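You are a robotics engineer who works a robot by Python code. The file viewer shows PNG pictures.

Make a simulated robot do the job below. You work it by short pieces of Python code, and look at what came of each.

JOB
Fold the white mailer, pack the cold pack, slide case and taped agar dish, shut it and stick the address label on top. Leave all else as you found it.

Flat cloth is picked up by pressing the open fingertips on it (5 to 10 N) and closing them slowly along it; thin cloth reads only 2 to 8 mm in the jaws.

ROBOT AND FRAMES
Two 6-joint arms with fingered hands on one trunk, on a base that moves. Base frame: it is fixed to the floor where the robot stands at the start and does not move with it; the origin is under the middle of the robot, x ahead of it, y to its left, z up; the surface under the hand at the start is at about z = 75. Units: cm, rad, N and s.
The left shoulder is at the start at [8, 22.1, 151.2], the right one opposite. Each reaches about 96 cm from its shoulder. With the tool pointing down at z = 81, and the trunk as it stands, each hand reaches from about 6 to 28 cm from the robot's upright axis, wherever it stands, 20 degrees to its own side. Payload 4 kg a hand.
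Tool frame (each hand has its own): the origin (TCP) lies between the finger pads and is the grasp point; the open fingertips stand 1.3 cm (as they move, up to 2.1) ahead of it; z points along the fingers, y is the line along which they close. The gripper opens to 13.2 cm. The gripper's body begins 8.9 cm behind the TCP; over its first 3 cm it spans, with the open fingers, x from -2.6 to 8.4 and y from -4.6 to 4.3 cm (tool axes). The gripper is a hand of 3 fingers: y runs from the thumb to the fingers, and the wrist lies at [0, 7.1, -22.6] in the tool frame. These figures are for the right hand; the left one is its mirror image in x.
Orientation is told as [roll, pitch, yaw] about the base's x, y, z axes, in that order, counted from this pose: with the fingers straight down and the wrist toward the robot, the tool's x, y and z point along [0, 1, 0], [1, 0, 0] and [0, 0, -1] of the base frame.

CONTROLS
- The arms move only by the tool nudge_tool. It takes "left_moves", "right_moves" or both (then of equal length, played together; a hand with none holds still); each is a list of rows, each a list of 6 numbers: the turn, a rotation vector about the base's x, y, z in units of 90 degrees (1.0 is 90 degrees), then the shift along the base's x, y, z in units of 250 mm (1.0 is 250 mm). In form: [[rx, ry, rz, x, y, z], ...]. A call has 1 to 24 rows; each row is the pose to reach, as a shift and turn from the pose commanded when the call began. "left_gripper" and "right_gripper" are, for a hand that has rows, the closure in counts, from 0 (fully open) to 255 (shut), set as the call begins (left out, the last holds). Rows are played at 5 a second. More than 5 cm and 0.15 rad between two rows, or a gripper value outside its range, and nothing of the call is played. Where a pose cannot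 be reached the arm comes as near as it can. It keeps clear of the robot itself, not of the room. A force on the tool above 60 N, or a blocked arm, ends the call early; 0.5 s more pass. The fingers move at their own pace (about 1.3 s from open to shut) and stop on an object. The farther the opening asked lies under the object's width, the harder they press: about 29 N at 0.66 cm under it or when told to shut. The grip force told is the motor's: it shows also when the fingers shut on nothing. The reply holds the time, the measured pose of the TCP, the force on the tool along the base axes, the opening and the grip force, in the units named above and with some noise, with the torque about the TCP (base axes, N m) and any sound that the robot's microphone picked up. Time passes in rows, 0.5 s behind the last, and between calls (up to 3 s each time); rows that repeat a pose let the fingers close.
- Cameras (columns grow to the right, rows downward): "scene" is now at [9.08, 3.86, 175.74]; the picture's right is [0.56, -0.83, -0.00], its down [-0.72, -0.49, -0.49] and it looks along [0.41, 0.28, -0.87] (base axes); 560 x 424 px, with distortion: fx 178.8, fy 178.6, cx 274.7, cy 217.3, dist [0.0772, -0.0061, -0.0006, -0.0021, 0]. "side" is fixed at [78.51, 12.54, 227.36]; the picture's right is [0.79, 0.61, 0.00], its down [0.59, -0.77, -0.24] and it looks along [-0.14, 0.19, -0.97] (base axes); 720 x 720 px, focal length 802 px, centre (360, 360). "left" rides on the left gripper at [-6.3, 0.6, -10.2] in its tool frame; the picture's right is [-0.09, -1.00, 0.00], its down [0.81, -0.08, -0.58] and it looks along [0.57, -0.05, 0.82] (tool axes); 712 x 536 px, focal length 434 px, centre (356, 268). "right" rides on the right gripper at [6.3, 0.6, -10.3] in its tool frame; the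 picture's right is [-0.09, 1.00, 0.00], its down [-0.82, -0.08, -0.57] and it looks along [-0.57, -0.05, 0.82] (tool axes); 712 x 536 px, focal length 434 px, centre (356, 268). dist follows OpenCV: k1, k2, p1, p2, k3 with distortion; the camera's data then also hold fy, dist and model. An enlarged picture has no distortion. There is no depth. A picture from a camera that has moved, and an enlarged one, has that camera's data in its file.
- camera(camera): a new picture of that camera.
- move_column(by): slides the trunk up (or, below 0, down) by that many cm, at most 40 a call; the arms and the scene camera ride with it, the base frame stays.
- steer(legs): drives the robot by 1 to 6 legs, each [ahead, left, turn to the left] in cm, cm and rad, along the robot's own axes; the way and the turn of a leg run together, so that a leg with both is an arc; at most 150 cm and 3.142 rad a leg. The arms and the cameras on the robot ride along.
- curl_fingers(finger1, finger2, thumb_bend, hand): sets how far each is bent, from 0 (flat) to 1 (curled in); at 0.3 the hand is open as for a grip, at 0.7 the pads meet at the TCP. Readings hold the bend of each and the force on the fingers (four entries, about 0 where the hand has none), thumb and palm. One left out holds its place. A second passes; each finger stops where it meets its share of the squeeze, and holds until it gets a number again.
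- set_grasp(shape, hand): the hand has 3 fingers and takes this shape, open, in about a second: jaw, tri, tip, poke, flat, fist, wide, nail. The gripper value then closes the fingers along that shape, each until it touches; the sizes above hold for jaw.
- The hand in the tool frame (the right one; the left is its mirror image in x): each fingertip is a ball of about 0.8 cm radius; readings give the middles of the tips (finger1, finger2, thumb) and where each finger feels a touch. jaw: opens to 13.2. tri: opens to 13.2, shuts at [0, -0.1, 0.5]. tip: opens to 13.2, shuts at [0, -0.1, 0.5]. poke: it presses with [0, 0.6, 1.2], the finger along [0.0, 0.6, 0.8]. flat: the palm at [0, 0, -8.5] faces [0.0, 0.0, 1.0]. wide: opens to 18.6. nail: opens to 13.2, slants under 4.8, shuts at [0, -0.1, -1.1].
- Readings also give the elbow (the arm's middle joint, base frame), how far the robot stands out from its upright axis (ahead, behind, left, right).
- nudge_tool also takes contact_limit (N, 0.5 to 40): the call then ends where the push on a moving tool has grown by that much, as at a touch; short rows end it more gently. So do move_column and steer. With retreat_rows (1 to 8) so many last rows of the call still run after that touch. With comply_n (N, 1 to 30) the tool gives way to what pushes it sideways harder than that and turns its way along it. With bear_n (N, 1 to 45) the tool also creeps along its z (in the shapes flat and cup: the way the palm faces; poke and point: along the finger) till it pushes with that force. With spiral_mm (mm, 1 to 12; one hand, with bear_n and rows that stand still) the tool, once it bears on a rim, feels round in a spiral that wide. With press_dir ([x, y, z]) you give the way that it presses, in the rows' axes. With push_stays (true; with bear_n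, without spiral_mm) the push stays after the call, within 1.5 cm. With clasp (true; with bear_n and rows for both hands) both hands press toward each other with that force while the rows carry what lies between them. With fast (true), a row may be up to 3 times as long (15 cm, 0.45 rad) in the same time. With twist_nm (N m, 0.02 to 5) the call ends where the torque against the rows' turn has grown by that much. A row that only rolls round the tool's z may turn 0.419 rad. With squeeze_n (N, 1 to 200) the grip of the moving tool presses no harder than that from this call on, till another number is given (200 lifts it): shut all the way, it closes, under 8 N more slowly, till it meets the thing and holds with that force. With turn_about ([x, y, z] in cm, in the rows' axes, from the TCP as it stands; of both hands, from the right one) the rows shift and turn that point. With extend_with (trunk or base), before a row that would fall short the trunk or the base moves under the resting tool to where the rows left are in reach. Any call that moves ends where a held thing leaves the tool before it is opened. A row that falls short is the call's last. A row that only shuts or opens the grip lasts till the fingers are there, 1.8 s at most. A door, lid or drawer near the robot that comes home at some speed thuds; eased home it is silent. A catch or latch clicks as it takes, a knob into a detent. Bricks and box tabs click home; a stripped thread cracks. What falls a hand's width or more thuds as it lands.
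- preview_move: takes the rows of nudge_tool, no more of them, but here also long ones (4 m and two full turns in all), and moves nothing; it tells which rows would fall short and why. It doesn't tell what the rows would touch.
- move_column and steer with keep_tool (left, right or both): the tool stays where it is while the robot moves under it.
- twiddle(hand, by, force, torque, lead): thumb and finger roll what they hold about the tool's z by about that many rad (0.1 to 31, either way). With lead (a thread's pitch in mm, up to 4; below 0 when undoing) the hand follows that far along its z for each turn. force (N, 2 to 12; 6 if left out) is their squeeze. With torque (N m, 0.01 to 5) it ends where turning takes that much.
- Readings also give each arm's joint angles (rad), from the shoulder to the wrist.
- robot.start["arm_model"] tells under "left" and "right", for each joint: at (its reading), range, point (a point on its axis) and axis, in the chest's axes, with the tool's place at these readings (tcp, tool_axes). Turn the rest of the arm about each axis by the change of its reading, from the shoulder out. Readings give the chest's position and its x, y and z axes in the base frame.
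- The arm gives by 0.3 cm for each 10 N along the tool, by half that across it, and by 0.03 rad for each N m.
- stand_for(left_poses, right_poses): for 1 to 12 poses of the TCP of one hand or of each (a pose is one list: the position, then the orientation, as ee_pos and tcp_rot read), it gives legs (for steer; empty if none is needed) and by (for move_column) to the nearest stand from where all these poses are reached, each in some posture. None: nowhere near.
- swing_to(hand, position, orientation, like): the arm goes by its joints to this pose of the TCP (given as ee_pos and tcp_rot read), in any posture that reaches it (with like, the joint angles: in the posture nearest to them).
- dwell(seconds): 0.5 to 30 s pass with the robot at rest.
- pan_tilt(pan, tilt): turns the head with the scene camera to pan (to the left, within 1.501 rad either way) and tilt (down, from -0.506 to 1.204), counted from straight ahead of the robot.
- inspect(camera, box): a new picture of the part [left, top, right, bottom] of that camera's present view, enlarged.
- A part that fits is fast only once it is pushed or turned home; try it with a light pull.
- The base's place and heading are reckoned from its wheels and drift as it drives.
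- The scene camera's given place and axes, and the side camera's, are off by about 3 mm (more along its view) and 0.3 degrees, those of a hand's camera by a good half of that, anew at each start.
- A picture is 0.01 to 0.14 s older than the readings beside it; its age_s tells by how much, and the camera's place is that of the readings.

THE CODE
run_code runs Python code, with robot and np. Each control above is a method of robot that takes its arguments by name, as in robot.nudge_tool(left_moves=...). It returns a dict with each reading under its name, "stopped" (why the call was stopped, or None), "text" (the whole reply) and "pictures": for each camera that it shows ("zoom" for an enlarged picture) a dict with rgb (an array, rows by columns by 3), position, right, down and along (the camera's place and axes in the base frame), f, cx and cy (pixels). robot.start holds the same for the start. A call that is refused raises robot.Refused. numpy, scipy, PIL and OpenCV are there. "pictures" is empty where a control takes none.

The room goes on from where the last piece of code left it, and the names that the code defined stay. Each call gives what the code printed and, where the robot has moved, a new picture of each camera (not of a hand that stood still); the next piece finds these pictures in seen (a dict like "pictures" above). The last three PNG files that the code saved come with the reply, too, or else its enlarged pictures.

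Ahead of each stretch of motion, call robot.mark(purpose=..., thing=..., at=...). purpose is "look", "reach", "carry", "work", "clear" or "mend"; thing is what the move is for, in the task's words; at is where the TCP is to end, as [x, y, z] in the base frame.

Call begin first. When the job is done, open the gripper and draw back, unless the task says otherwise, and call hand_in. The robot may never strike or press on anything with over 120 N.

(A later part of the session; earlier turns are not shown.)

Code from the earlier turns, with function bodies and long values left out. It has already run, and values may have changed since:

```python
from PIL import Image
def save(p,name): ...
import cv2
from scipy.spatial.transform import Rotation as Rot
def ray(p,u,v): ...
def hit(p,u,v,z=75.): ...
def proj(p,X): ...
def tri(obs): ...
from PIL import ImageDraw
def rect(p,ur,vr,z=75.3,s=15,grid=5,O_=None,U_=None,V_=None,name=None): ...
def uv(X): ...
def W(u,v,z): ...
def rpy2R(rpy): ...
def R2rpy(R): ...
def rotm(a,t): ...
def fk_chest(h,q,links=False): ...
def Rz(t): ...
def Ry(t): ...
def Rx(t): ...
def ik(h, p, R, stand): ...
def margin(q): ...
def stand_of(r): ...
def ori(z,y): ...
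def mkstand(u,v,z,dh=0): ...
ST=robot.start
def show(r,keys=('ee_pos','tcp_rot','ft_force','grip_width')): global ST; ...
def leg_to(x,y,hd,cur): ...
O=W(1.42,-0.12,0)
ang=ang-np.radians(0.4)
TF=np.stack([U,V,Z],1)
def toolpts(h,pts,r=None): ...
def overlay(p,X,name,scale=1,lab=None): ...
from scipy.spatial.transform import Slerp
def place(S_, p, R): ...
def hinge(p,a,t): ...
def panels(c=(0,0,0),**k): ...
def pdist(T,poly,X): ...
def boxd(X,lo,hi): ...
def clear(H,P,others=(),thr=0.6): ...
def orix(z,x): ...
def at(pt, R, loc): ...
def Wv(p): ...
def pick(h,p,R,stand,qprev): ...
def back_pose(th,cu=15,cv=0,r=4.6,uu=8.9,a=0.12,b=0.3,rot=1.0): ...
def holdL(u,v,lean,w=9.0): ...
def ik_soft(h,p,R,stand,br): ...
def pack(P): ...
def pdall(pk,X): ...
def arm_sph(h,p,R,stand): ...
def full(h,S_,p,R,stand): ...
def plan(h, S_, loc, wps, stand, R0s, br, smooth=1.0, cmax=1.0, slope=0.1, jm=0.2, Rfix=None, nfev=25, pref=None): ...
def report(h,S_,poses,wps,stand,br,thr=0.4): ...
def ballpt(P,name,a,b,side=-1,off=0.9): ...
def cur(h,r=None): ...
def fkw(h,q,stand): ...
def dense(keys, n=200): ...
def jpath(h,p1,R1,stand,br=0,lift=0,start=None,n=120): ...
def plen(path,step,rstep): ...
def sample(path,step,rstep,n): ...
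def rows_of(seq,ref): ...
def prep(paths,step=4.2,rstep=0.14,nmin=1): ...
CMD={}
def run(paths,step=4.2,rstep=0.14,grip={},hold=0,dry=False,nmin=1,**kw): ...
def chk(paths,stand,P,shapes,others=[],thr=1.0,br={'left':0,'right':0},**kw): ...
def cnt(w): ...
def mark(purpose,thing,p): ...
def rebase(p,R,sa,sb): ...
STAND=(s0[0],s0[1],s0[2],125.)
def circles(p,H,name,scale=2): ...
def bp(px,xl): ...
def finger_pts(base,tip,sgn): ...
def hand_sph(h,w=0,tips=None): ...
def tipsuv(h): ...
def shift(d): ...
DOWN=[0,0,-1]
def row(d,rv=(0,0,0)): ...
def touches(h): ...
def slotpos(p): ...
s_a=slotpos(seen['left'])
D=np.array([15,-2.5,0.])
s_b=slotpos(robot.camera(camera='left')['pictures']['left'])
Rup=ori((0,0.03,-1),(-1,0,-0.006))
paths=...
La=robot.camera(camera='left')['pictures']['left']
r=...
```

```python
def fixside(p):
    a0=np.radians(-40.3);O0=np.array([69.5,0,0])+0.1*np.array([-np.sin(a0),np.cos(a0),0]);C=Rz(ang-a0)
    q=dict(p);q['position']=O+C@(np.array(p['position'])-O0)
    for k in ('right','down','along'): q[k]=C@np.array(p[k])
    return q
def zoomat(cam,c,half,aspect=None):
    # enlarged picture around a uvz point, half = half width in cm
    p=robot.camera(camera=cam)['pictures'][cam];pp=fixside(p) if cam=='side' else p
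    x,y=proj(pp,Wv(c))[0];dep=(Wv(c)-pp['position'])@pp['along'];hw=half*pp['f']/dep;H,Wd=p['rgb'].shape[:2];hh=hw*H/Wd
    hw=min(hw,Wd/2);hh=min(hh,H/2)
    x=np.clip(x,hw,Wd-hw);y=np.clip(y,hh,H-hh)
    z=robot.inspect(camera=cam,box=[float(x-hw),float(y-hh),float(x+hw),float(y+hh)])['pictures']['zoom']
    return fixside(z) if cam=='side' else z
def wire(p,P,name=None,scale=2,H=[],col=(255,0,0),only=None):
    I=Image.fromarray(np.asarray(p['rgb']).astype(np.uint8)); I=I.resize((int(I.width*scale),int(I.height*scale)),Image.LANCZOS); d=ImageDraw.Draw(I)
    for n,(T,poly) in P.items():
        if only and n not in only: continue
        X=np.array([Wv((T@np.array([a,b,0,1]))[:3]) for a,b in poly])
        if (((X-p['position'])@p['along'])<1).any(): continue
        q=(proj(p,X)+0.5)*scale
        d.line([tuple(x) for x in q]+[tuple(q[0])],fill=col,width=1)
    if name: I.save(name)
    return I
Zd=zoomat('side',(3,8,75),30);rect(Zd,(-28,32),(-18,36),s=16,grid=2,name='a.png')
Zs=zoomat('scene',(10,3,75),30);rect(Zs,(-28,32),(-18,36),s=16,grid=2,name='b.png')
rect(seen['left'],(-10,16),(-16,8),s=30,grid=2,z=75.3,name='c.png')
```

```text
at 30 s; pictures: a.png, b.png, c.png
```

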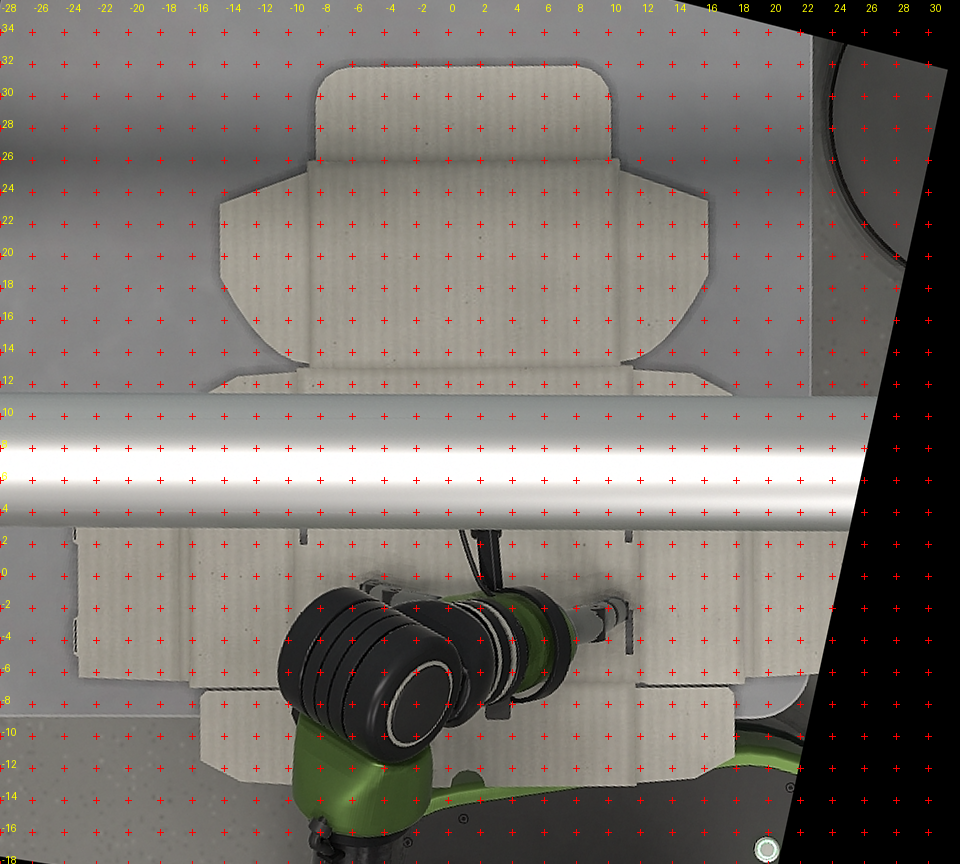

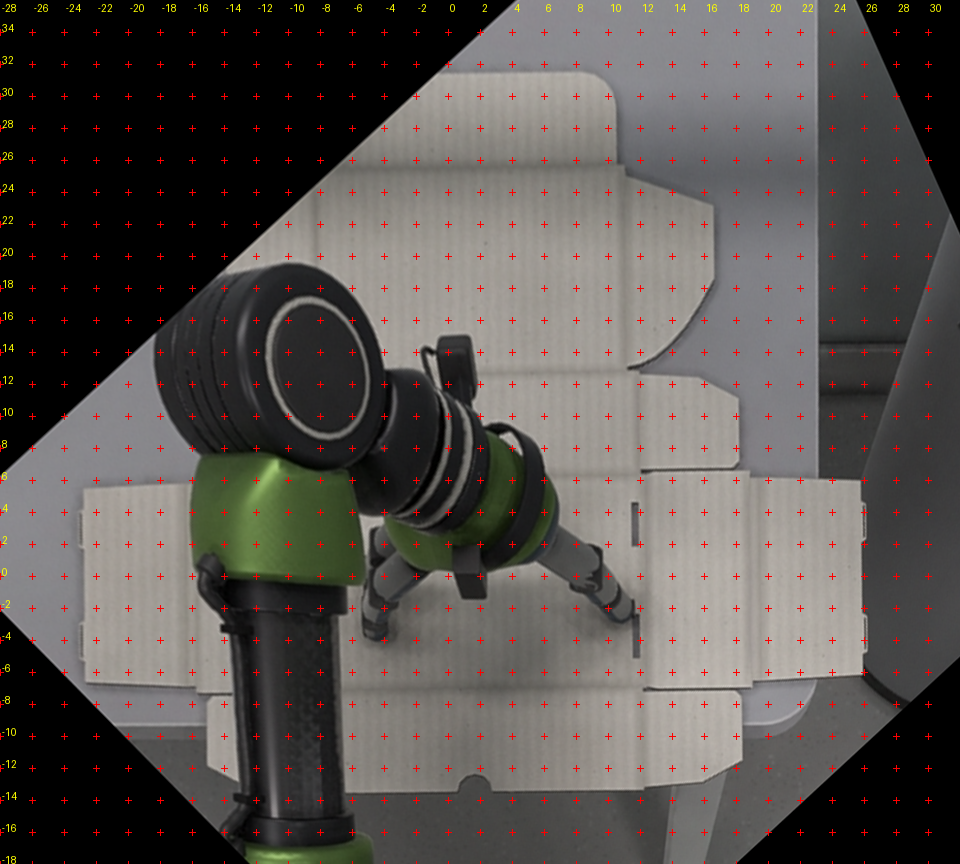

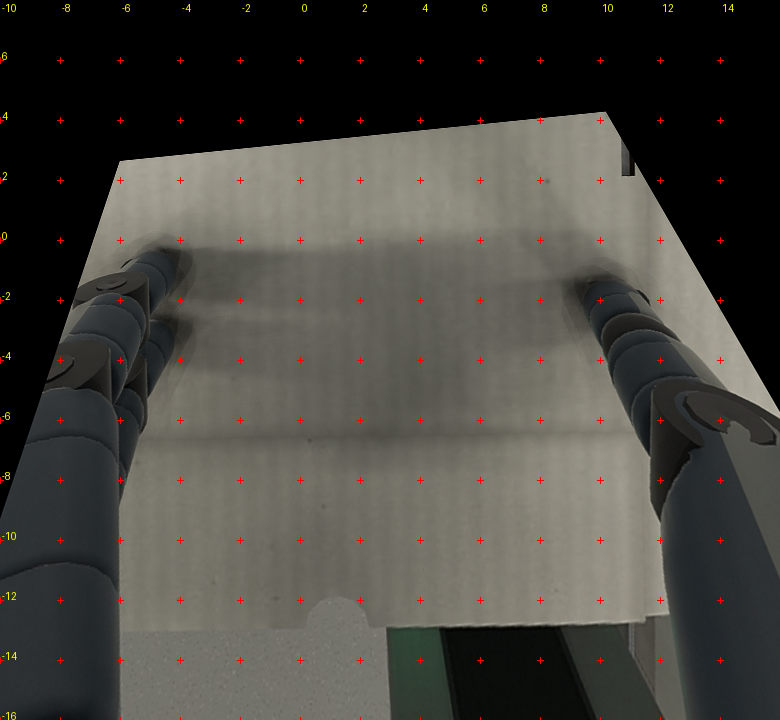

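```python
STAND=stand_of(ST)
def pinchR(yaw,tilt,sgn=-1):
    y_,t=np.radians(yaw),np.radians(tilt)
    return ori((-np.cos(y_)*np.cos(t),np.sin(y_)*np.cos(t),-np.sin(t)),(0,0,sgn))
for sgn in (-1,1):
 for yaw in (0,20,35,50,65):
  for tilt in (0,12):
    R=pinchR(yaw,tilt,sgn);o=[]
    for pt in ((24.2,0,75.25),(38,-2.5,75.25)):
        q,D,el=ik_soft('right',Wv(at(pt,R,[0,0,0.45])),R,STAND,0);o.append((q[[0,1,3,4,5,6]],round(float(D),1)))
    print(sgn,yaw,tilt,o)
print(ST['right_joint angles'])
```

```text
-1 0 0 [(array([ 0.45,  0.08,  0.98,  2.13, -2.11,  1.32]), 66.8), (array([ 0.81,  0.22,  0.79,  2.03, -2.4 ,  1.47]), 69.1)]
-1 0 12 [(array([ 0.47,  0.  ,  1.24,  1.97, -2.  ,  1.41]), 62.8), (array([ 0.83,  0.14,  1.08,  1.92, -2.33,  1.53]), 65.5)]
-1 20 0 [(array([ 0.48, -0.14,  1.22,  2.22, -1.87,  1.17]), 63.1), (array([ 0.93,  0.  ,  1.07,  2.11, -2.2 ,  1.41]), 65.5)]
-1 20 12 [(array([ 0.52, -0.21,  1.45,  2.03, -1.74,  1.28]), 58.6), (array([ 0.95, -0.07,  1.31,  1.96, -2.11,  1.47]), 61.5)]
-1 35 0 [(array([ 0.44, -0.29,  1.35,  2.32, -1.68,  0.98]), 60.8), (array([ 0.99, -0.15,  1.23,  2.15, -2.05,  1.31]), 62.9)]
-1 35 12 [(array([ 0.48, -0.37,  1.57,  2.13, -1.52,  1.12]), 56.1), (array([ 1.03, -0.22,  1.46,  1.98, -1.95,  1.39]), 58.6)]
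-1 50 0 [(array([ 0.27, -0.41,  1.43,  2.54, -1.47,  0.68]), 59.2), (array([ 1.02, -0.3 ,  1.36,  2.21, -1.89,  1.16]), 60.6)]
-1 50 12 [(array([ 0.32, -0.5 ,  1.65,  2.35, -1.24,  0.83]), 54.2), (array([ 1.07, -0.37,  1.58,  2.02, -1.78,  1.26]), 56.0)]
-1 65 0 [(array([-0.09, -0.48,  1.46,  2.99, -1.3 ,  0.17]), 58.4), (array([ 0.97, -0.44,  1.44,  2.32, -1.71,  0.95]), 58.9)]
-1 65 12 [(array([-0.08, -0.57,  1.69,  2.91, -0.97,  0.23]), 53.4), (array([ 1.03, -0.52,  1.66,  2.12, -1.57,  1.08]), 54.0)]
1 0 0 [(array([ 0.45, -0.08,  1.61,  0.84, -1.77, -1.8 ]), 55.3), (array([ 0.81,  0.03,  1.48,  0.73, -2.02, -2.08]), 58.0)]
1 0 12 [(array([ 0.39, -0.1 ,  1.77,  0.66, -1.79, -1.71]), 51.4), (array([ 0.77, -0.01,  1.67,  0.58, -2.01, -2.03]), 53.9)]
1 20 0 [(array([ 0.48, -0.29,  1.8 ,  0.87, -1.52, -1.61]), 50.6), (array([ 0.93, -0.15,  1.68,  0.81, -1.86, -1.89]), 53.6)]
1 20 12 [(array([ 0.41, -0.3 ,  1.94,  0.66, -1.57, -1.46]), 46.9), (array([ 0.87, -0.18,  1.84,  0.64, -1.86, -1.81]), 49.5)]
1 35 0 [(array([ 0.44, -0.44,  1.91,  0.87, -1.26, -1.44]), 47.8), (array([ 0.99, -0.3 ,  1.81,  0.85, -1.7 , -1.77]), 50.4)]
1 35 12 [(array([ 0.35, -0.44,  2.04,  0.61, -1.35, -1.23]), 44.0), (array([ 0.92, -0.32,  1.96,  0.66, -1.72, -1.66]), 46.3)]
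1 50 0 [(array([ 0.27, -0.58,  1.98,  0.79, -0.9 , -1.17]), 45.7), (array([ 1.02, -0.46,  1.92,  0.87, -1.5 , -1.66]), 47.5)]
1 50 12 [(array([ 0.19, -0.57,  2.11,  0.49, -1.08, -0.87]), 42.0), (array([ 0.93, -0.47,  2.06,  0.66, -1.53, -1.48]), 43.5)]
1 65 0 [(array([-0.09, -0.66,  2.02,  0.3 , -0.52, -0.39]), 44.8), (array([ 0.97, -0.61,  2.  ,  0.89, -1.21, -1.51]), 45.3)]
1 65 12 [(array([-0.12, -0.64,  2.15,  0.13, -0.86, -0.22]), 41.0), (array([ 0.84, -0.62,  2.14,  0.62, -1.26, -1.25]), 41.2)]
[0.524, 0.216, 0.0, 1.412, 1.698, -1.613, 2.625]
at 30 s; pictures: none, as the robot has not moved
```

```python
ZT=75.15
C0=(1.15,-0.1,0.4)
def B(c,p): return np.r_[np.array(c[:2])+Rz(np.radians(c[2]))[:2,:2]@np.array(p[:2],float),p[2]]
def BR(c,R): return Rz(np.radians(c[2]))@R
Rp=pinchR(30,12);pp=at((24.4,-0.1,75.4),Rp,[0,0,0.45]);zt=TF.T@Rp[:,2]
Rm=Slerp([0,1],Rot.from_matrix([cur('right')[1],Rp]))(0.75).as_matrix()
paths={'right':dense([cur('right'),(np.array([30.5,-0.5,78.3]),Rm),(pp-3.8*zt-[0,0,0.6],Rp),(pp,Rp)])}
HLf=full('left',hand_sph('left',13.2),*cur('left'),STAND)
chk(paths,STAND,panels(C0),{'right':hand_sph('right',4.5)},[HLf],thr=1.2,step=3)
print(clear(full('right',hand_sph('right',0.2),pp,Rp,STAND),panels(C0)))
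mark('reach','white mailer',pp)
r=run(paths,step=3,grip={'right':cnt(4.5)})
z1=zoomat('scene',(24,0,75),9);save(z1,'a.png')
```

```text
n 11 margin {'right': 0.27} maxdq {'right': 0.2} {'r:f2tip-table': (1.1, 10)}
{'f1-iR': 0.3, 'f1tip-iR': -0.1, 'f2-iR': 0.2, 'f2tip-iR': -0.1, 'thtip-iR': 0.2}
t 33.4 stopped: None | base [53.55, -45.01, 1.01] chest [53.89, -45.17, 125.15]
  left uvz [ 2.85 -2.23 76.37] z [-0.    0.03 -1.  ] y [-1.   -0.01  0.  ] F [ 0.44 -0.81  7.3 ] w 13.19 g 0.0 ff [1.4, 3.8, 0.0, 0.1, 1.8, 0.0]
  right uvz [24.69 -0.02 75.45] z [-0.85  0.49 -0.21] y [ 0.18 -0.11 -0.98] F [ 0.19 -0.37 -0.9 ] w 4.52 g 0.1 ff [0.0, 0.0, 0.0, 0.1, 0.1, 0.0]
  >> right joints allow a turn about the tool's z of: [0.524, -0.873]
at 33 s; pictures: scene, right, side, a.png
```

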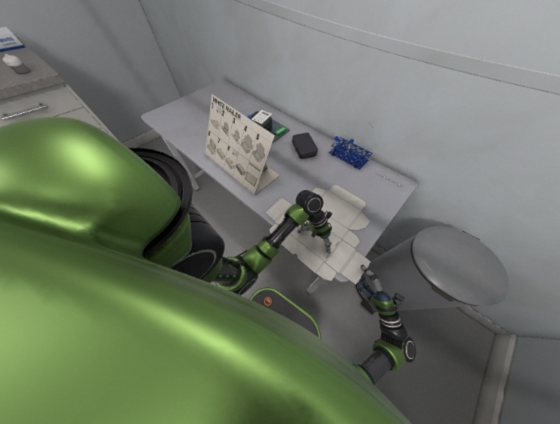

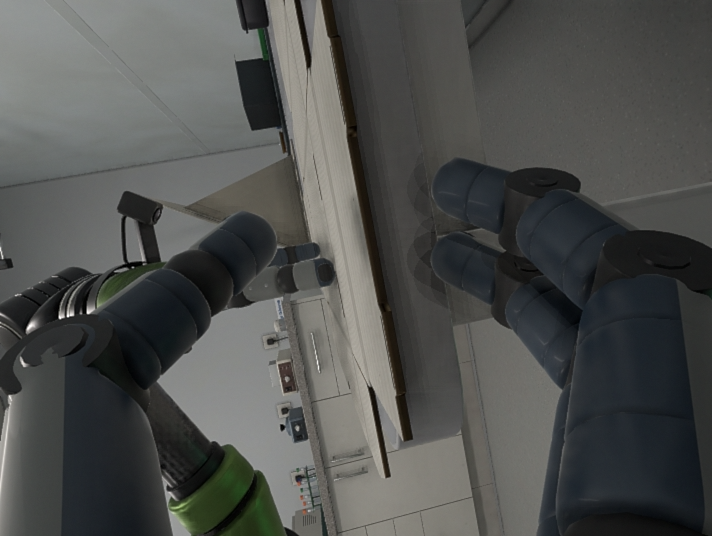

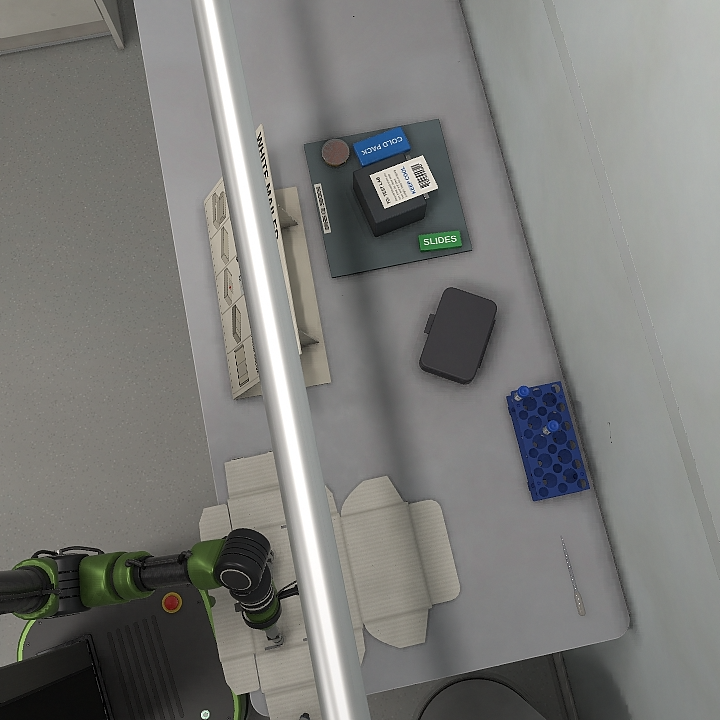

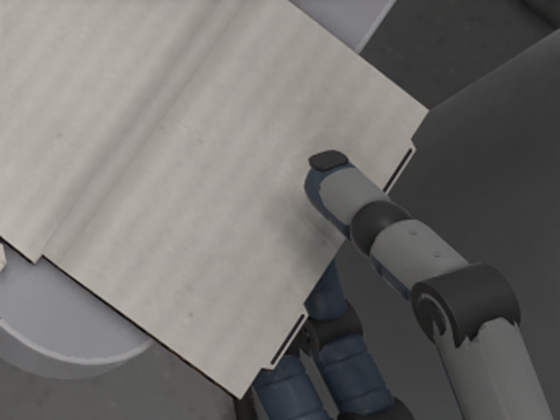

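```python
mark('work','white mailer',(37.6,-4.2,75.45))
r=robot.nudge_tool(right_moves=[row((0,0,0))],right_gripper=255,squeeze_n=9);show(r);touches('right')
C1=(14,-2,-4.6)
def moveC(p,R,ca,cb,t=1.0):
    cm=np.array(ca)+(np.array(cb)-np.array(ca))*t;M=Rz(np.radians(cm[2]-ca[2]))
    return M@(np.array(p)-[ca[0],ca[1],0])+[cm[0],cm[1],0],M@R
if not r['stopped'] and r['right_grip_force']>3:
    pR,RR=CMD['right']
    R45=ori((-0.06,0.71,-0.7),(-1,0,0.083))
    pL1,RL1=B(C1,(-3,-1.9,77.65)),BR(C1,R45)
    pl,Rl=cur('left')
    r=robot.nudge_tool(left_moves=[row((0,0,0.9))]);show(r);pl=cur('left')[0]
    paths={'right':[moveC(pR,RR,C0,C1,t) for t in np.linspace(0,1,30)],'left':dense([(pl,Rl),((pl+pL1)/2+[0,0,0.5],Slerp([0,1],Rot.from_matrix([Rl,RL1]))(0.5).as_matrix()),(pL1,RL1)])}
    chk(paths,STAND,{},{'right':hand_sph('right',0.2),'left':hand_sph('left',10)},step=1.7)
    r=run(paths,step=1.7,grip={'left':cnt(7)});touches('right')
    Zs=zoomat('scene',(14,3,75),32);rect(Zs,(-14,42),(-18,34),s=16,grid=2,name='b.png')
```

```text
t 35.8 stopped: None | base [53.54, -45.01, 1.01] chest [53.89, -45.15, 125.15]
  left uvz [ 2.84 -2.22 76.35] z [-0.    0.03 -1.  ] y [-1.   -0.01  0.  ] F [-0.64 -0.02  6.5 ] w 13.13 g 0.1 ff [1.0, 3.9, 0.0, 0.1, 1.6, 0.1]
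  right uvz [24.71 -0.05 75.54] z [-0.85  0.49 -0.21] y [ 0.18 -0.11 -0.98] F [-1.09  0.65  0.  ] w 0.19 g 9.0 ff [3.4, 3.4, 0.1, 0.0, 6.9, 0.0]
  >> right joints allow a turn about the tool's z of: [0.524, -0.873]
   touch right [1.23 0.49 0.3 ] rel [ 0.02 -0.63 -0.2 ] 0.66 at [25.16  1.11 75.  ]
   touch right [-1.18  0.54  0.35] rel [ 0.04 -0.62 -0.08] 0.63 at [23.92 -0.95 74.94]
   touch right [0.01 0.09 0.49] rel [0.   0.63 0.31] 0.7 at [24.32  0.19 75.35]
t 37.4 stopped: None | base [53.54, -45.01, 1.01] chest [54.05, -45.06, 125.11]
  left uvz [ 2.64 -2.07 77.12] z [ 0.01  0.03 -1.  ] y [-1.   -0.01 -0.01] F [-0.25 -0.48  0.4 ] w 13.16 g 0.0 ff [0.1, 0.0, 0.0, 0.0, 0.1, 0.0]
  right uvz [24.75 -0.06 75.54] z [-0.85  0.49 -0.21] y [ 0.18 -0.11 -0.98] F [0.16 0.27 0.3 ] w 0.18 g 9.3 ff [3.8, 3.8, 0.0, 0.0, 7.5, 0.0]
  >> left joints allow a turn about the tool's z of: [0.175, -1.047]
n 9 margin {'right': 0.03, 'left': 0.19} maxdq {'right': 0.07, 'left': 0.14} {'l:f2tip-table': (0.9, 0), 'l:thtip-table': (0.9, 0)}
t 39.7 stopped: None | base [53.54, -45.01, 1.01] chest [53.87, -45.07, 125.2]
  left uvz [10.94 -3.66 77.84] z [ 0.01  0.71 -0.7 ] y [-0.99  0.08  0.08] F [-0.03  0.5  -0.7 ] w 6.93 g 0.0 ff [0.0, 0.1, 0.0, 0.0, 0.1, 0.0]
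  right uvz [37.43 -4.1  75.54] z [-0.8   0.56 -0.21] y [ 0.17 -0.12 -0.98] F [ 0.42 -0.03  0.  ] w 0.01 g 9.4 ff [3.6, 4.2, 0.0, 0.0, 7.7, 0.0]
  >> left joints allow a turn about the tool's z of: [1.745, -0.698]
  >> right joints allow a turn about the tool's z of: [1.571, 0.0]
   touch right [1.05 0.5  0.47] rel [-0.08 -0.64 -0.04] 0.65 at [37.74 -3.04 74.95]
   touch right [-1.16  0.48  0.39] rel [ 0.06 -0.68 -0.04] 0.68 at [36.54 -4.89 74.99]
   touch right [-0.1   0.01  0.6 ] rel [-0.07  0.53  0.19] 0.57 at [36.9  -3.85 75.4 ]
at 40 s; pictures: scene, right, left, side, b.png
```

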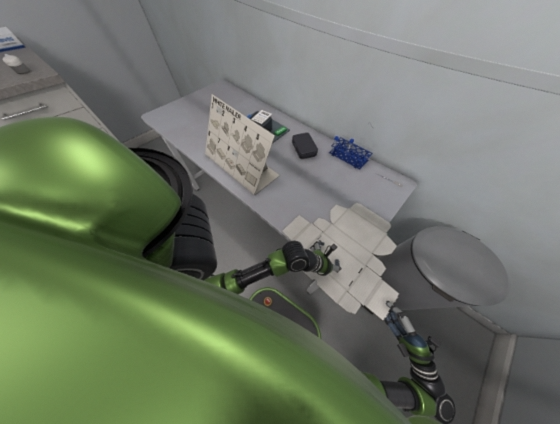

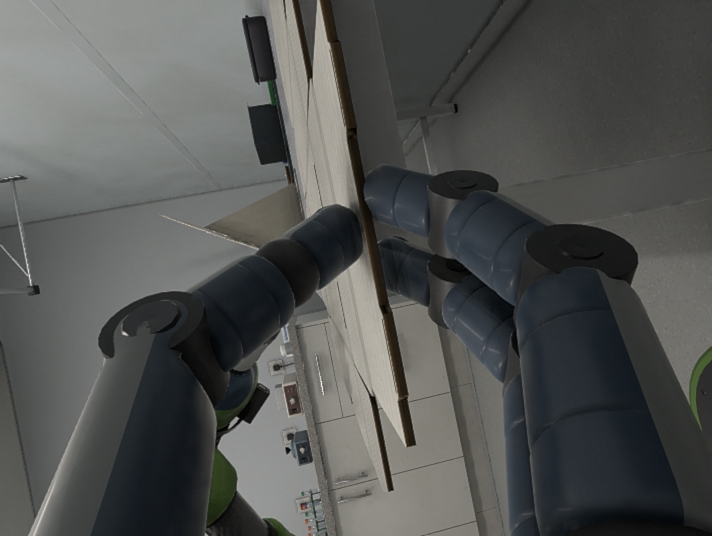

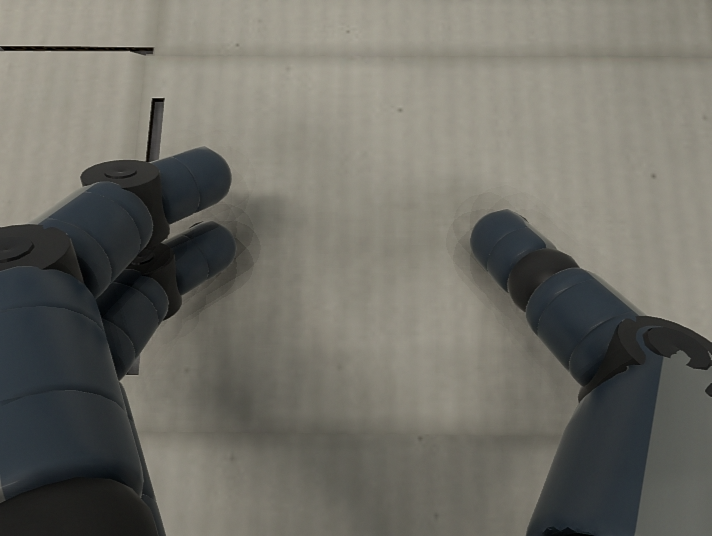

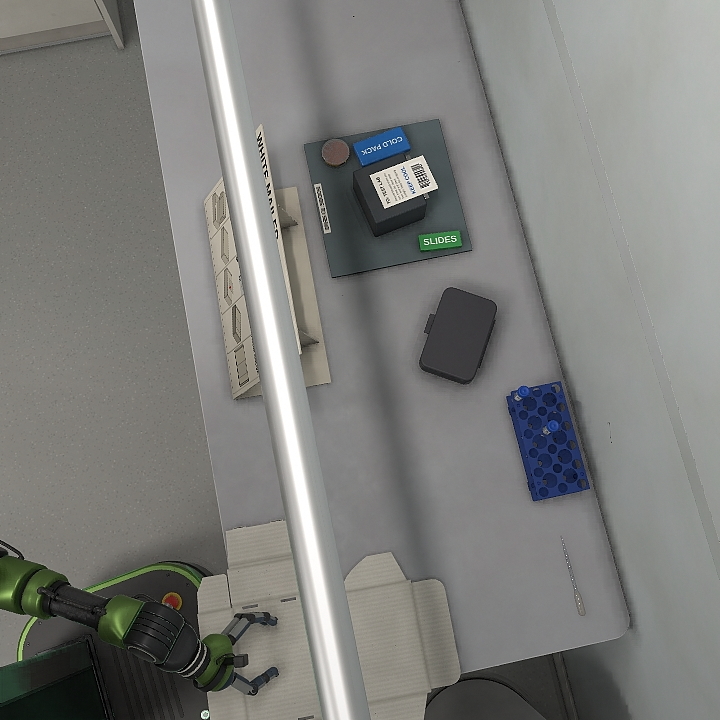

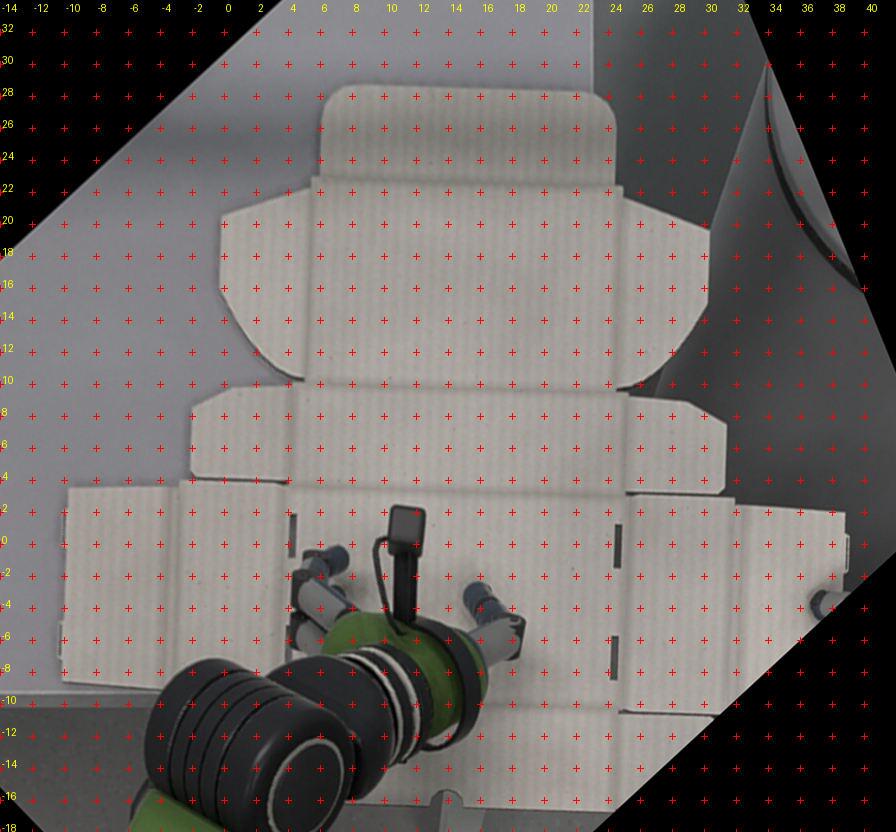

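```python
C1=(13.8,-3.05,-1.9)
pL1=B(C1,(-3,-1.8,77.35));d=pL1-cur('left')[0]
mark('work','white mailer',pL1)
r=robot.nudge_tool(left_moves=[row(d*[0.6,0.6,0.3]),row(d)]);show(r)
r=robot.nudge_tool(left_moves=[row((0,0,0))]*5,bear_n=14,press_dir=DOWN,push_stays=True);show(r);touches('left')
HLf=full('left',hand_sph('left',tips=ST['left_fingertips']),*cur('left'),STAND)
SR=hand_sph('right');LOC=[-1.17,0.2,0.33]
ths=(-14,0,20,40,60,80,100,115,128)
wps=[]
P0_=panels(C1)
for uu,zz in ((19.3,5.5),(19.3,-1.9),(14,-1.9)): wps.append((B(C1,(uu,11.7,ZT+zz)),P0_,[HLf]))
for th in ths:
    P=panels(C1,back=th);wps.append((ballpt(P,'back',9.6 if th<50 else 9.6-min(1,(th-40)/40)*1.1,11.4),panels(C1,back=max(th,0)),[HLf]))
R0s=[back_pose(0,b=0.2)[1]]*3+[back_pose(th,b=0.2+max(th,0)/110)[1] for th in ths]
poses,cost=plan('right',SR,LOC,wps,STAND,R0s,0,smooth=2);print(cost);report('right',SR,poses,wps,STAND,0)
```

```text
t 40.5 stopped: None | base [53.54, -45.01, 1.01] chest [53.85, -45.08, 125.2]
  left uvz [10.88 -4.9  77.33] z [ 0.01  0.71 -0.7 ] y [-0.99  0.08  0.08] F [0.28 0.9  0.7 ] w 6.93 g 0.0 ff [0.0, 0.0, 0.0, 0.0, 0.0, 0.0]
  right uvz [37.42 -4.12 75.55] z [-0.8   0.56 -0.21] y [ 0.17 -0.12 -0.98] F [-0.09  0.72 -0.4 ] w 0.01 g 8.9 ff [3.6, 4.1, 0.0, 0.0, 7.9, 0.0]
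  >> left joints allow a turn about the tool's z of: [1.745, -0.698]
t 41.9 stopped: None | base [53.54, -45.01, 1.01] chest [53.89, -45.21, 125.15]
  left uvz [10.77 -4.73 77.01] z [-0.    0.72 -0.69] y [-0.99  0.08  0.08] F [-0.3 -2.1 15.7] w 6.99 g 0.0 ff [0.1, 11.3, 0.0, 0.1, 3.9, 0.1]
  right uvz [37.43 -4.16 75.56] z [-0.8   0.56 -0.21] y [ 0.17 -0.12 -0.98] F [0.3  1.18 0.7 ] w 0.01 g 8.9 ff [3.6, 4.1, 0.1, 0.0, 7.8, 0.0]
  >> left joints allow a turn about the tool's z of: [1.92, -0.524]
   touch left [1.63 4.43 1.4 ] rel [0.51 0.07 0.92] 1.05 at [ 6.17 -4.49 75.25]
   touch left [ 0.53 -4.74  1.38] rel [ 0.51 -0.37  1.  ] 1.18 at [15.41 -4.48 75.27]
0.4313179533117451
[33.72  8.45 79.53] z [-0.98 -0.19  0.  ] y [ 0.18 -0.97 -0.17] q [ 0.62  0.21  1.14  1.69 -1.57  2.79] D64 {}
[33.72  8.45 72.13] z [-0.98 -0.19  0.  ] y [ 0.18 -0.97 -0.17] q [ 0.62  0.35  0.7   1.68 -1.6   2.49] D70 {}
[28.38  8.64 72.12] z [-0.98 -0.21  0.04] y [ 0.2  -0.96 -0.18] q [ 0.5   0.31  0.72  1.76 -1.54  2.48] D70 {}
[23.91  8.14 72.11] z [-0.97 -0.24  0.07] y [ 0.22 -0.96 -0.19] q [ 0.4   0.29  0.73  1.83 -1.49  2.45] D70 {'f1tip-table': 0.3}
[23.87  8.51 73.22] z [-0.96 -0.27  0.1 ] y [ 0.24 -0.95 -0.21] q [ 0.39  0.32  0.7   1.85 -1.53  2.46] D70 {'f2-back': 0.2, 'f2tip-back': 0.0, 'f2-eBR': 0.2, 'f2tip-eBR': 0.4, 'f1tip-table': 0.2}
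[23.9   8.8  75.04] z [-0.94 -0.34 -0.04] y [ 0.32 -0.85 -0.42] q [ 0.38  0.32  0.81  1.82 -1.61  2.34] D69 {'f2-back': 0.1, 'f2tip-back': 0.0, 'f2-eBR': 0.1, 'f2tip-eBR': 0.4, 'f1tip-table': 0.3}
[23.81  8.5  76.85] z [-0.85 -0.47 -0.25] y [ 0.52 -0.65 -0.56] q [ 0.35  0.36  0.92  1.71 -1.75  2.24] D68 {'f2-back': 0.1, 'f2tip-back': -0.0, 'f2-eBR': 0.1, 'f2tip-eBR': 0.4}
[23.17  7.48 78.16] z [-0.81 -0.52 -0.27] y [ 0.57 -0.6  -0.57] q [ 0.32  0.35  1.01  1.69 -1.78  2.29] D66 {'f2-back': 0.1, 'f2tip-back': 0.0, 'f2-eBR': 0.2}
[22.56  6.09 79.03] z [-0.78 -0.54 -0.31] y [ 0.61 -0.56 -0.56] q [ 0.31  0.3   1.13  1.66 -1.79  2.34] D65 {'f2-back': 0.1, 'f2tip-back': 0.0, 'f2-eBR': 0.2}
[22.51  4.47 79.36] z [-0.76 -0.55 -0.35] y [ 0.65 -0.54 -0.54] q [ 0.3   0.26  1.23  1.64 -1.8   2.38] D63 {'f2-back': 0.1, 'f2tip-back': -0.0, 'f2-eBR': 0.2}
[22.48  3.24 79.24] z [-0.74 -0.55 -0.39] y [ 0.67 -0.52 -0.53] q [ 0.3   0.22  1.31  1.61 -1.81  2.4 ] D62 {'f2-back': 0.1, 'f2tip-back': 0.0, 'f2-eBR': 0.2}
[22.47  2.24 78.87] z [-0.72 -0.55 -0.42] y [ 0.69 -0.51 -0.51] q [ 0.3   0.19  1.36  1.58 -1.81  2.4 ] D61 {'f1-back': 0.2, 'f1tip-back': 0.1, 'f2-back': 0.1, 'f2tip-back': -0.0, 'thtip-back': 0.4, 'f1-eBR': 0.4, 'f2-eBR': 0.2}
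at 42 s; pictures: scene, left, side
```

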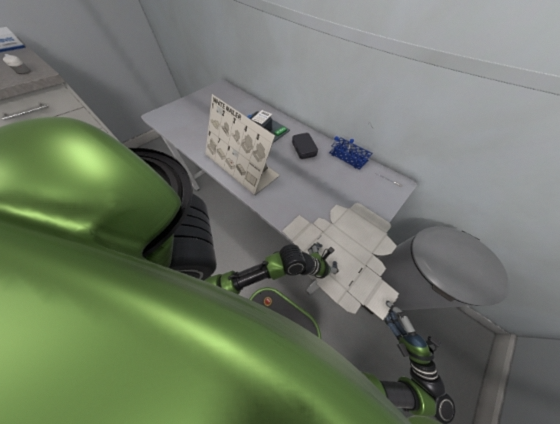

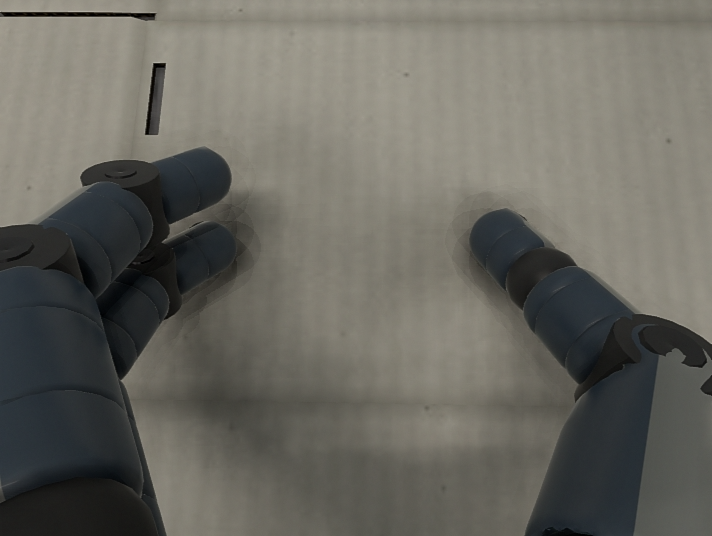

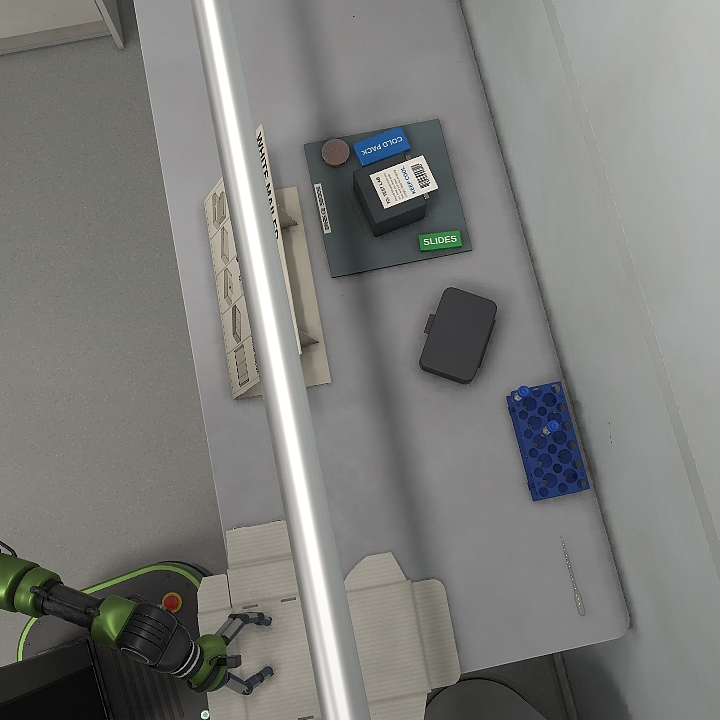

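```python
posesB=[(p+[0.45 if i in (3,4,5,6) else (0.25 if i==7 else 0),0,0],R) for i,(p,R) in enumerate(poses)]
def sl(Ra,Rb,t): return Slerp([0,1],Rot.from_matrix([Ra,Rb]))(t).as_matrix()
p0,R0_=CMD['right'];Rh=posesB[0][1]
k1=[(p0,R0_),(p0+[0.5,-0.2,0.1],sl(R0_,Rh,0.02)),(p0+[3.3,-0.6,0.8],sl(R0_,Rh,0.2)),(p0+[3.2,1.5,5.5],sl(R0_,Rh,0.5))]
k2=[k1[-1],(np.array([35.5,6.5,80.]),Rh),(posesB[1][0]+[0.3,0,2.5],Rh),(posesB[1][0]+[-1.0,0,-0.1],posesB[1][1]),posesB[2],posesB[3]]
chk({'right':dense(k1)},STAND,P0_,{'right':hand_sph('right',2.6)},[HLf],thr=0.8,step=1.5)
chk({'right':dense(k2)},STAND,P0_,{'right':SR},[HLf],thr=0.8,step=1.0)
run({'right':dense(k1)},step=2.5,dry=True);
```

```text
n 8 margin {'right': 0.02} maxdq {'right': 0.15} {'r:f2tip-iR': (0.7, 1)}
n 30 margin {'right': 0.19} maxdq {'right': 0.06} {'r:f1tip-table': (0.7, 29)}
rows 7
every row is in reach
right fingertips at the last pose, as now bent (base frame): [[99.7, -29.3, 79.3], [98.1, -30.2, 80.9], [99.6, -28.9, 81.3]]
at 42 s; pictures: scene, side
```

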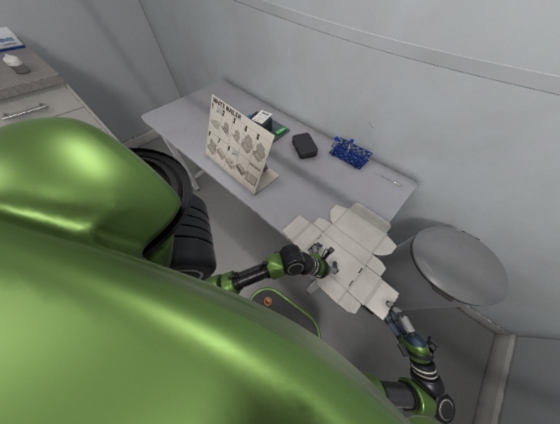

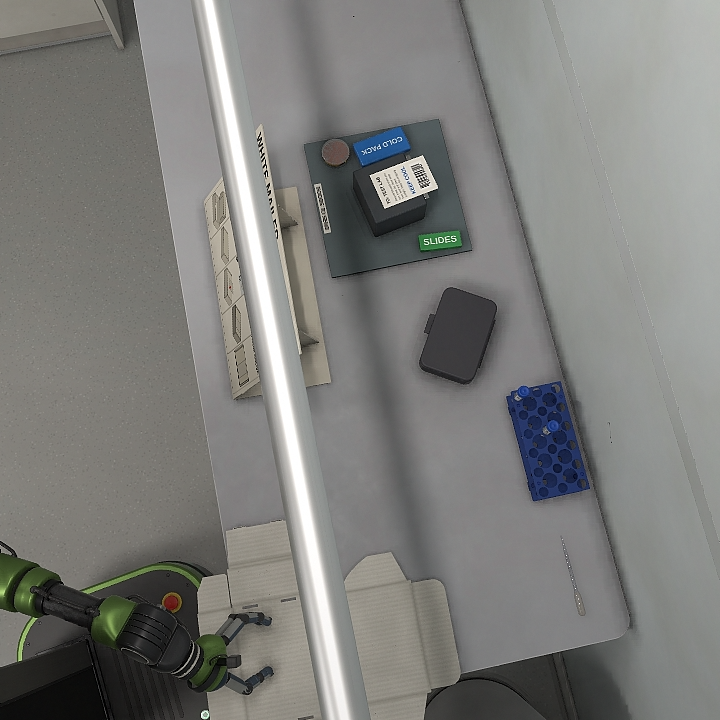

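```python
mark('clear','white mailer',k1[-1][0])
r=run({'right':dense(k1)},step=2.0,grip={'right':cnt(3.0)})
if not r['stopped']:
    mark('reach','white mailer',k2[-1][0])
    r=run({'right':dense(k2)},step=2.8,grip={'right':255})
    print(r['right_fingertips'])
    z1=zoomat('scene',(24,6,75),14);wire(z1,P0_,'a.png')
```

```text
t 44.6 stopped: None | base [53.54, -45.01, 1.01] chest [53.93, -45.22, 125.14]
  left uvz [10.8  -4.74 77.  ] z [ 0.    0.72 -0.69] y [-0.99  0.08  0.08] F [ 1.01 -0.71 14.7 ] w 6.99 g 0.0 ff [0.0, 9.1, 0.0, 0.0, 4.9, 0.0]
  right uvz [40.62 -2.41 80.86] z [-0.96  0.16 -0.25] y [ 0.07 -0.69 -0.72] F [-1.06  0.01 -0.5 ] w 3.12 g 0.1 ff [0.1, 0.0, 0.1, 0.0, 0.0, 0.1]
  >> right joints allow a turn about the tool's z of: [0.698, -0.349]
t 47.7 stopped: None | base [53.54, -45.01, 1.01] chest [53.93, -45.11, 125.21]
  left uvz [10.77 -4.72 76.99] z [ 0.    0.72 -0.69] y [-0.99  0.08  0.08] F [-0.19 -3.46 14.  ] w 7.02 g 0.1 ff [0.0, 11.4, 0.0, 0.1, 3.4, 0.1]
  right uvz [24.18  8.23 72.1 ] z [-0.97 -0.24  0.07] y [ 0.23 -0.96 -0.19] F [ 0.04 -0.36 -0.2 ] w 0.0 g 8.9 ff [0.1, 0.0, 0.0, 0.0, 0.0, 0.0]
  >> right joints allow a turn about the tool's z of: [0.349, -0.349]
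[[1.21, 0.43, 0.37], [-1.23, 0.35, 0.56], [-0.04, -0.42, 0.29]]
at 48 s; pictures: scene, right, side, a.png
```

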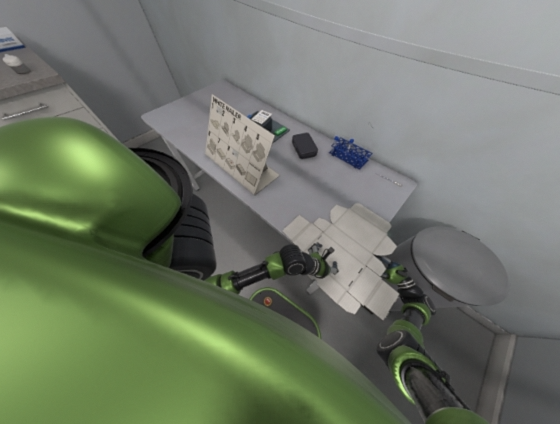

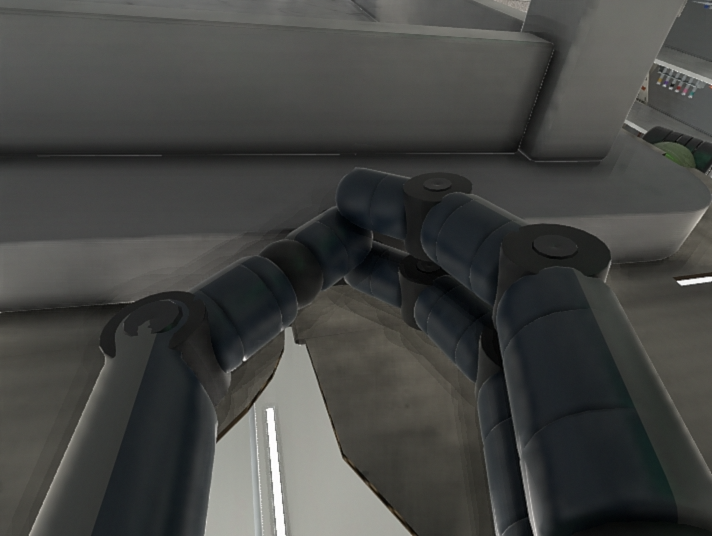

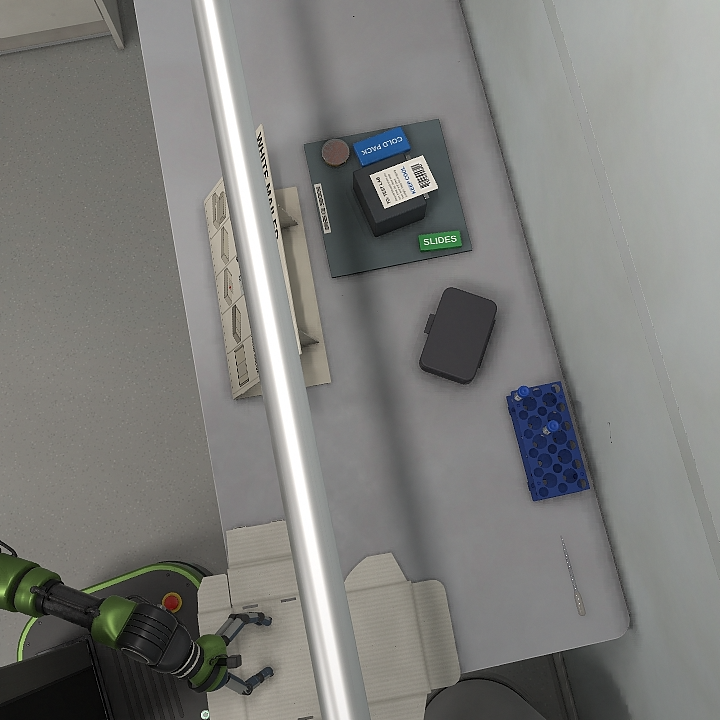

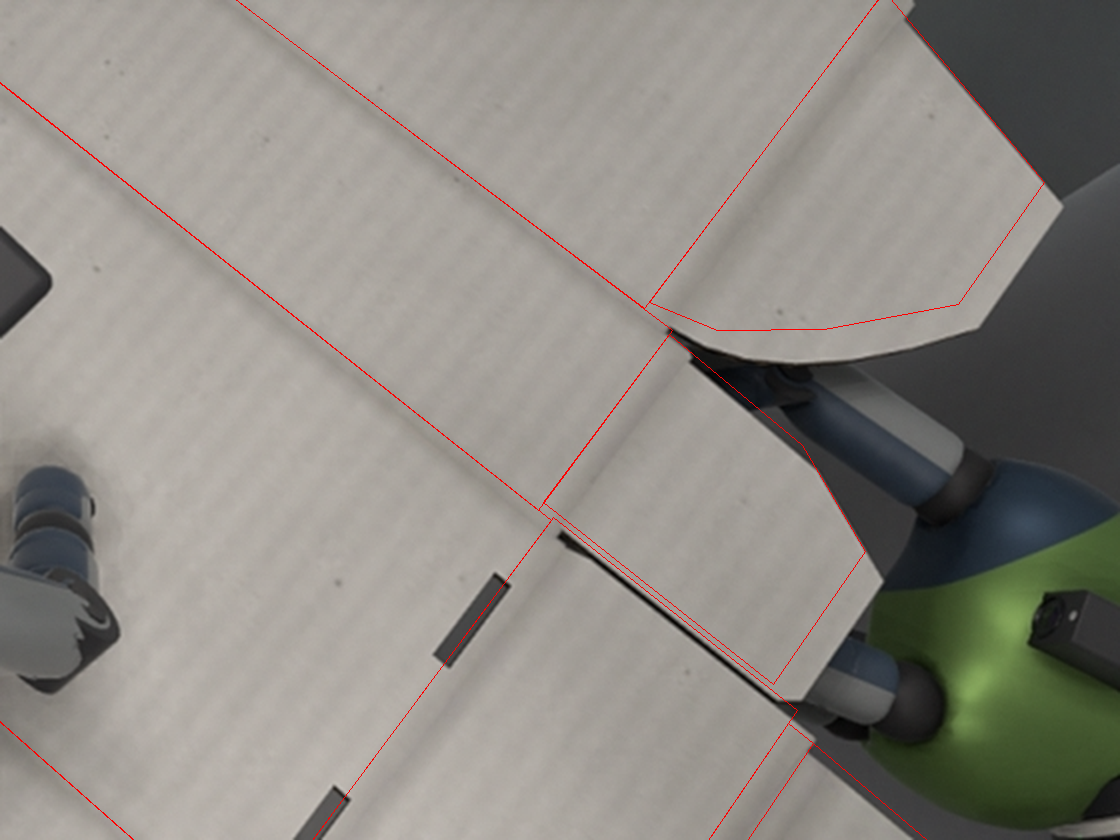

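```python
_zoomat=zoomat
SCO=np.array([-0.5,0.3,0])
def zoomat(cam,c,half):
    z=_zoomat(cam,c,half)
    if cam=='scene': z=dict(z);z['position']=z['position']+TF@SCO
    return z
kk=[CMD['right']]+posesB[4:11]
mark('work','white mailer',kk[-1][0])
r=run({'right':dense(kk)},step=1.0,hold=2,contact_limit=12);touches('right');print(r.get('right_mean force'))
z1=zoomat('scene',(14,2,82),24);wire(z1,panels(C1,back=115),'a.png')
```

```text
t 53.2 stopped: stopped in row 16 (right hand): the force on the tool changed by as much as was asked; the commanded pose now lies on the row's line, as far along as the tool got | base [53.54, -45.01, 1.01] chest [53.84, -45.36, 125.07]
  left uvz [10.8  -5.28 78.64] z [-0.    0.71 -0.7 ] y [-0.99  0.08  0.08] F [  3.8  -16.38  18.5 ] w 6.99 g 0.1 ff [0.1, 15.6, 0.1, 0.0, 7.5, 0.0]
  right uvz [22.47  4.2  79.12] z [-0.74 -0.55 -0.39] y [ 0.67 -0.52 -0.53] F [ 0.24  6.93 -6.  ] w 0.0 g 8.7 ff [0.1, 13.1, 0.1, 0.0, 0.0, 0.3]
  >> right joints allow a turn about the tool's z of: [0.524, -0.349]
  >> stopped in row 16 (right hand): the force on the tool changed by as much as was asked; the commanded pose now lies on the row's line, as far along as the tool got
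   touch right [-1.28  0.13  0.45] rel [-0.08 -0.08 -0.04] 0.12 at [22.34  3.05 79.84]
[9.01, 6.21, -4.94]
at 53 s; pictures: scene, right, left, side, a.png
```

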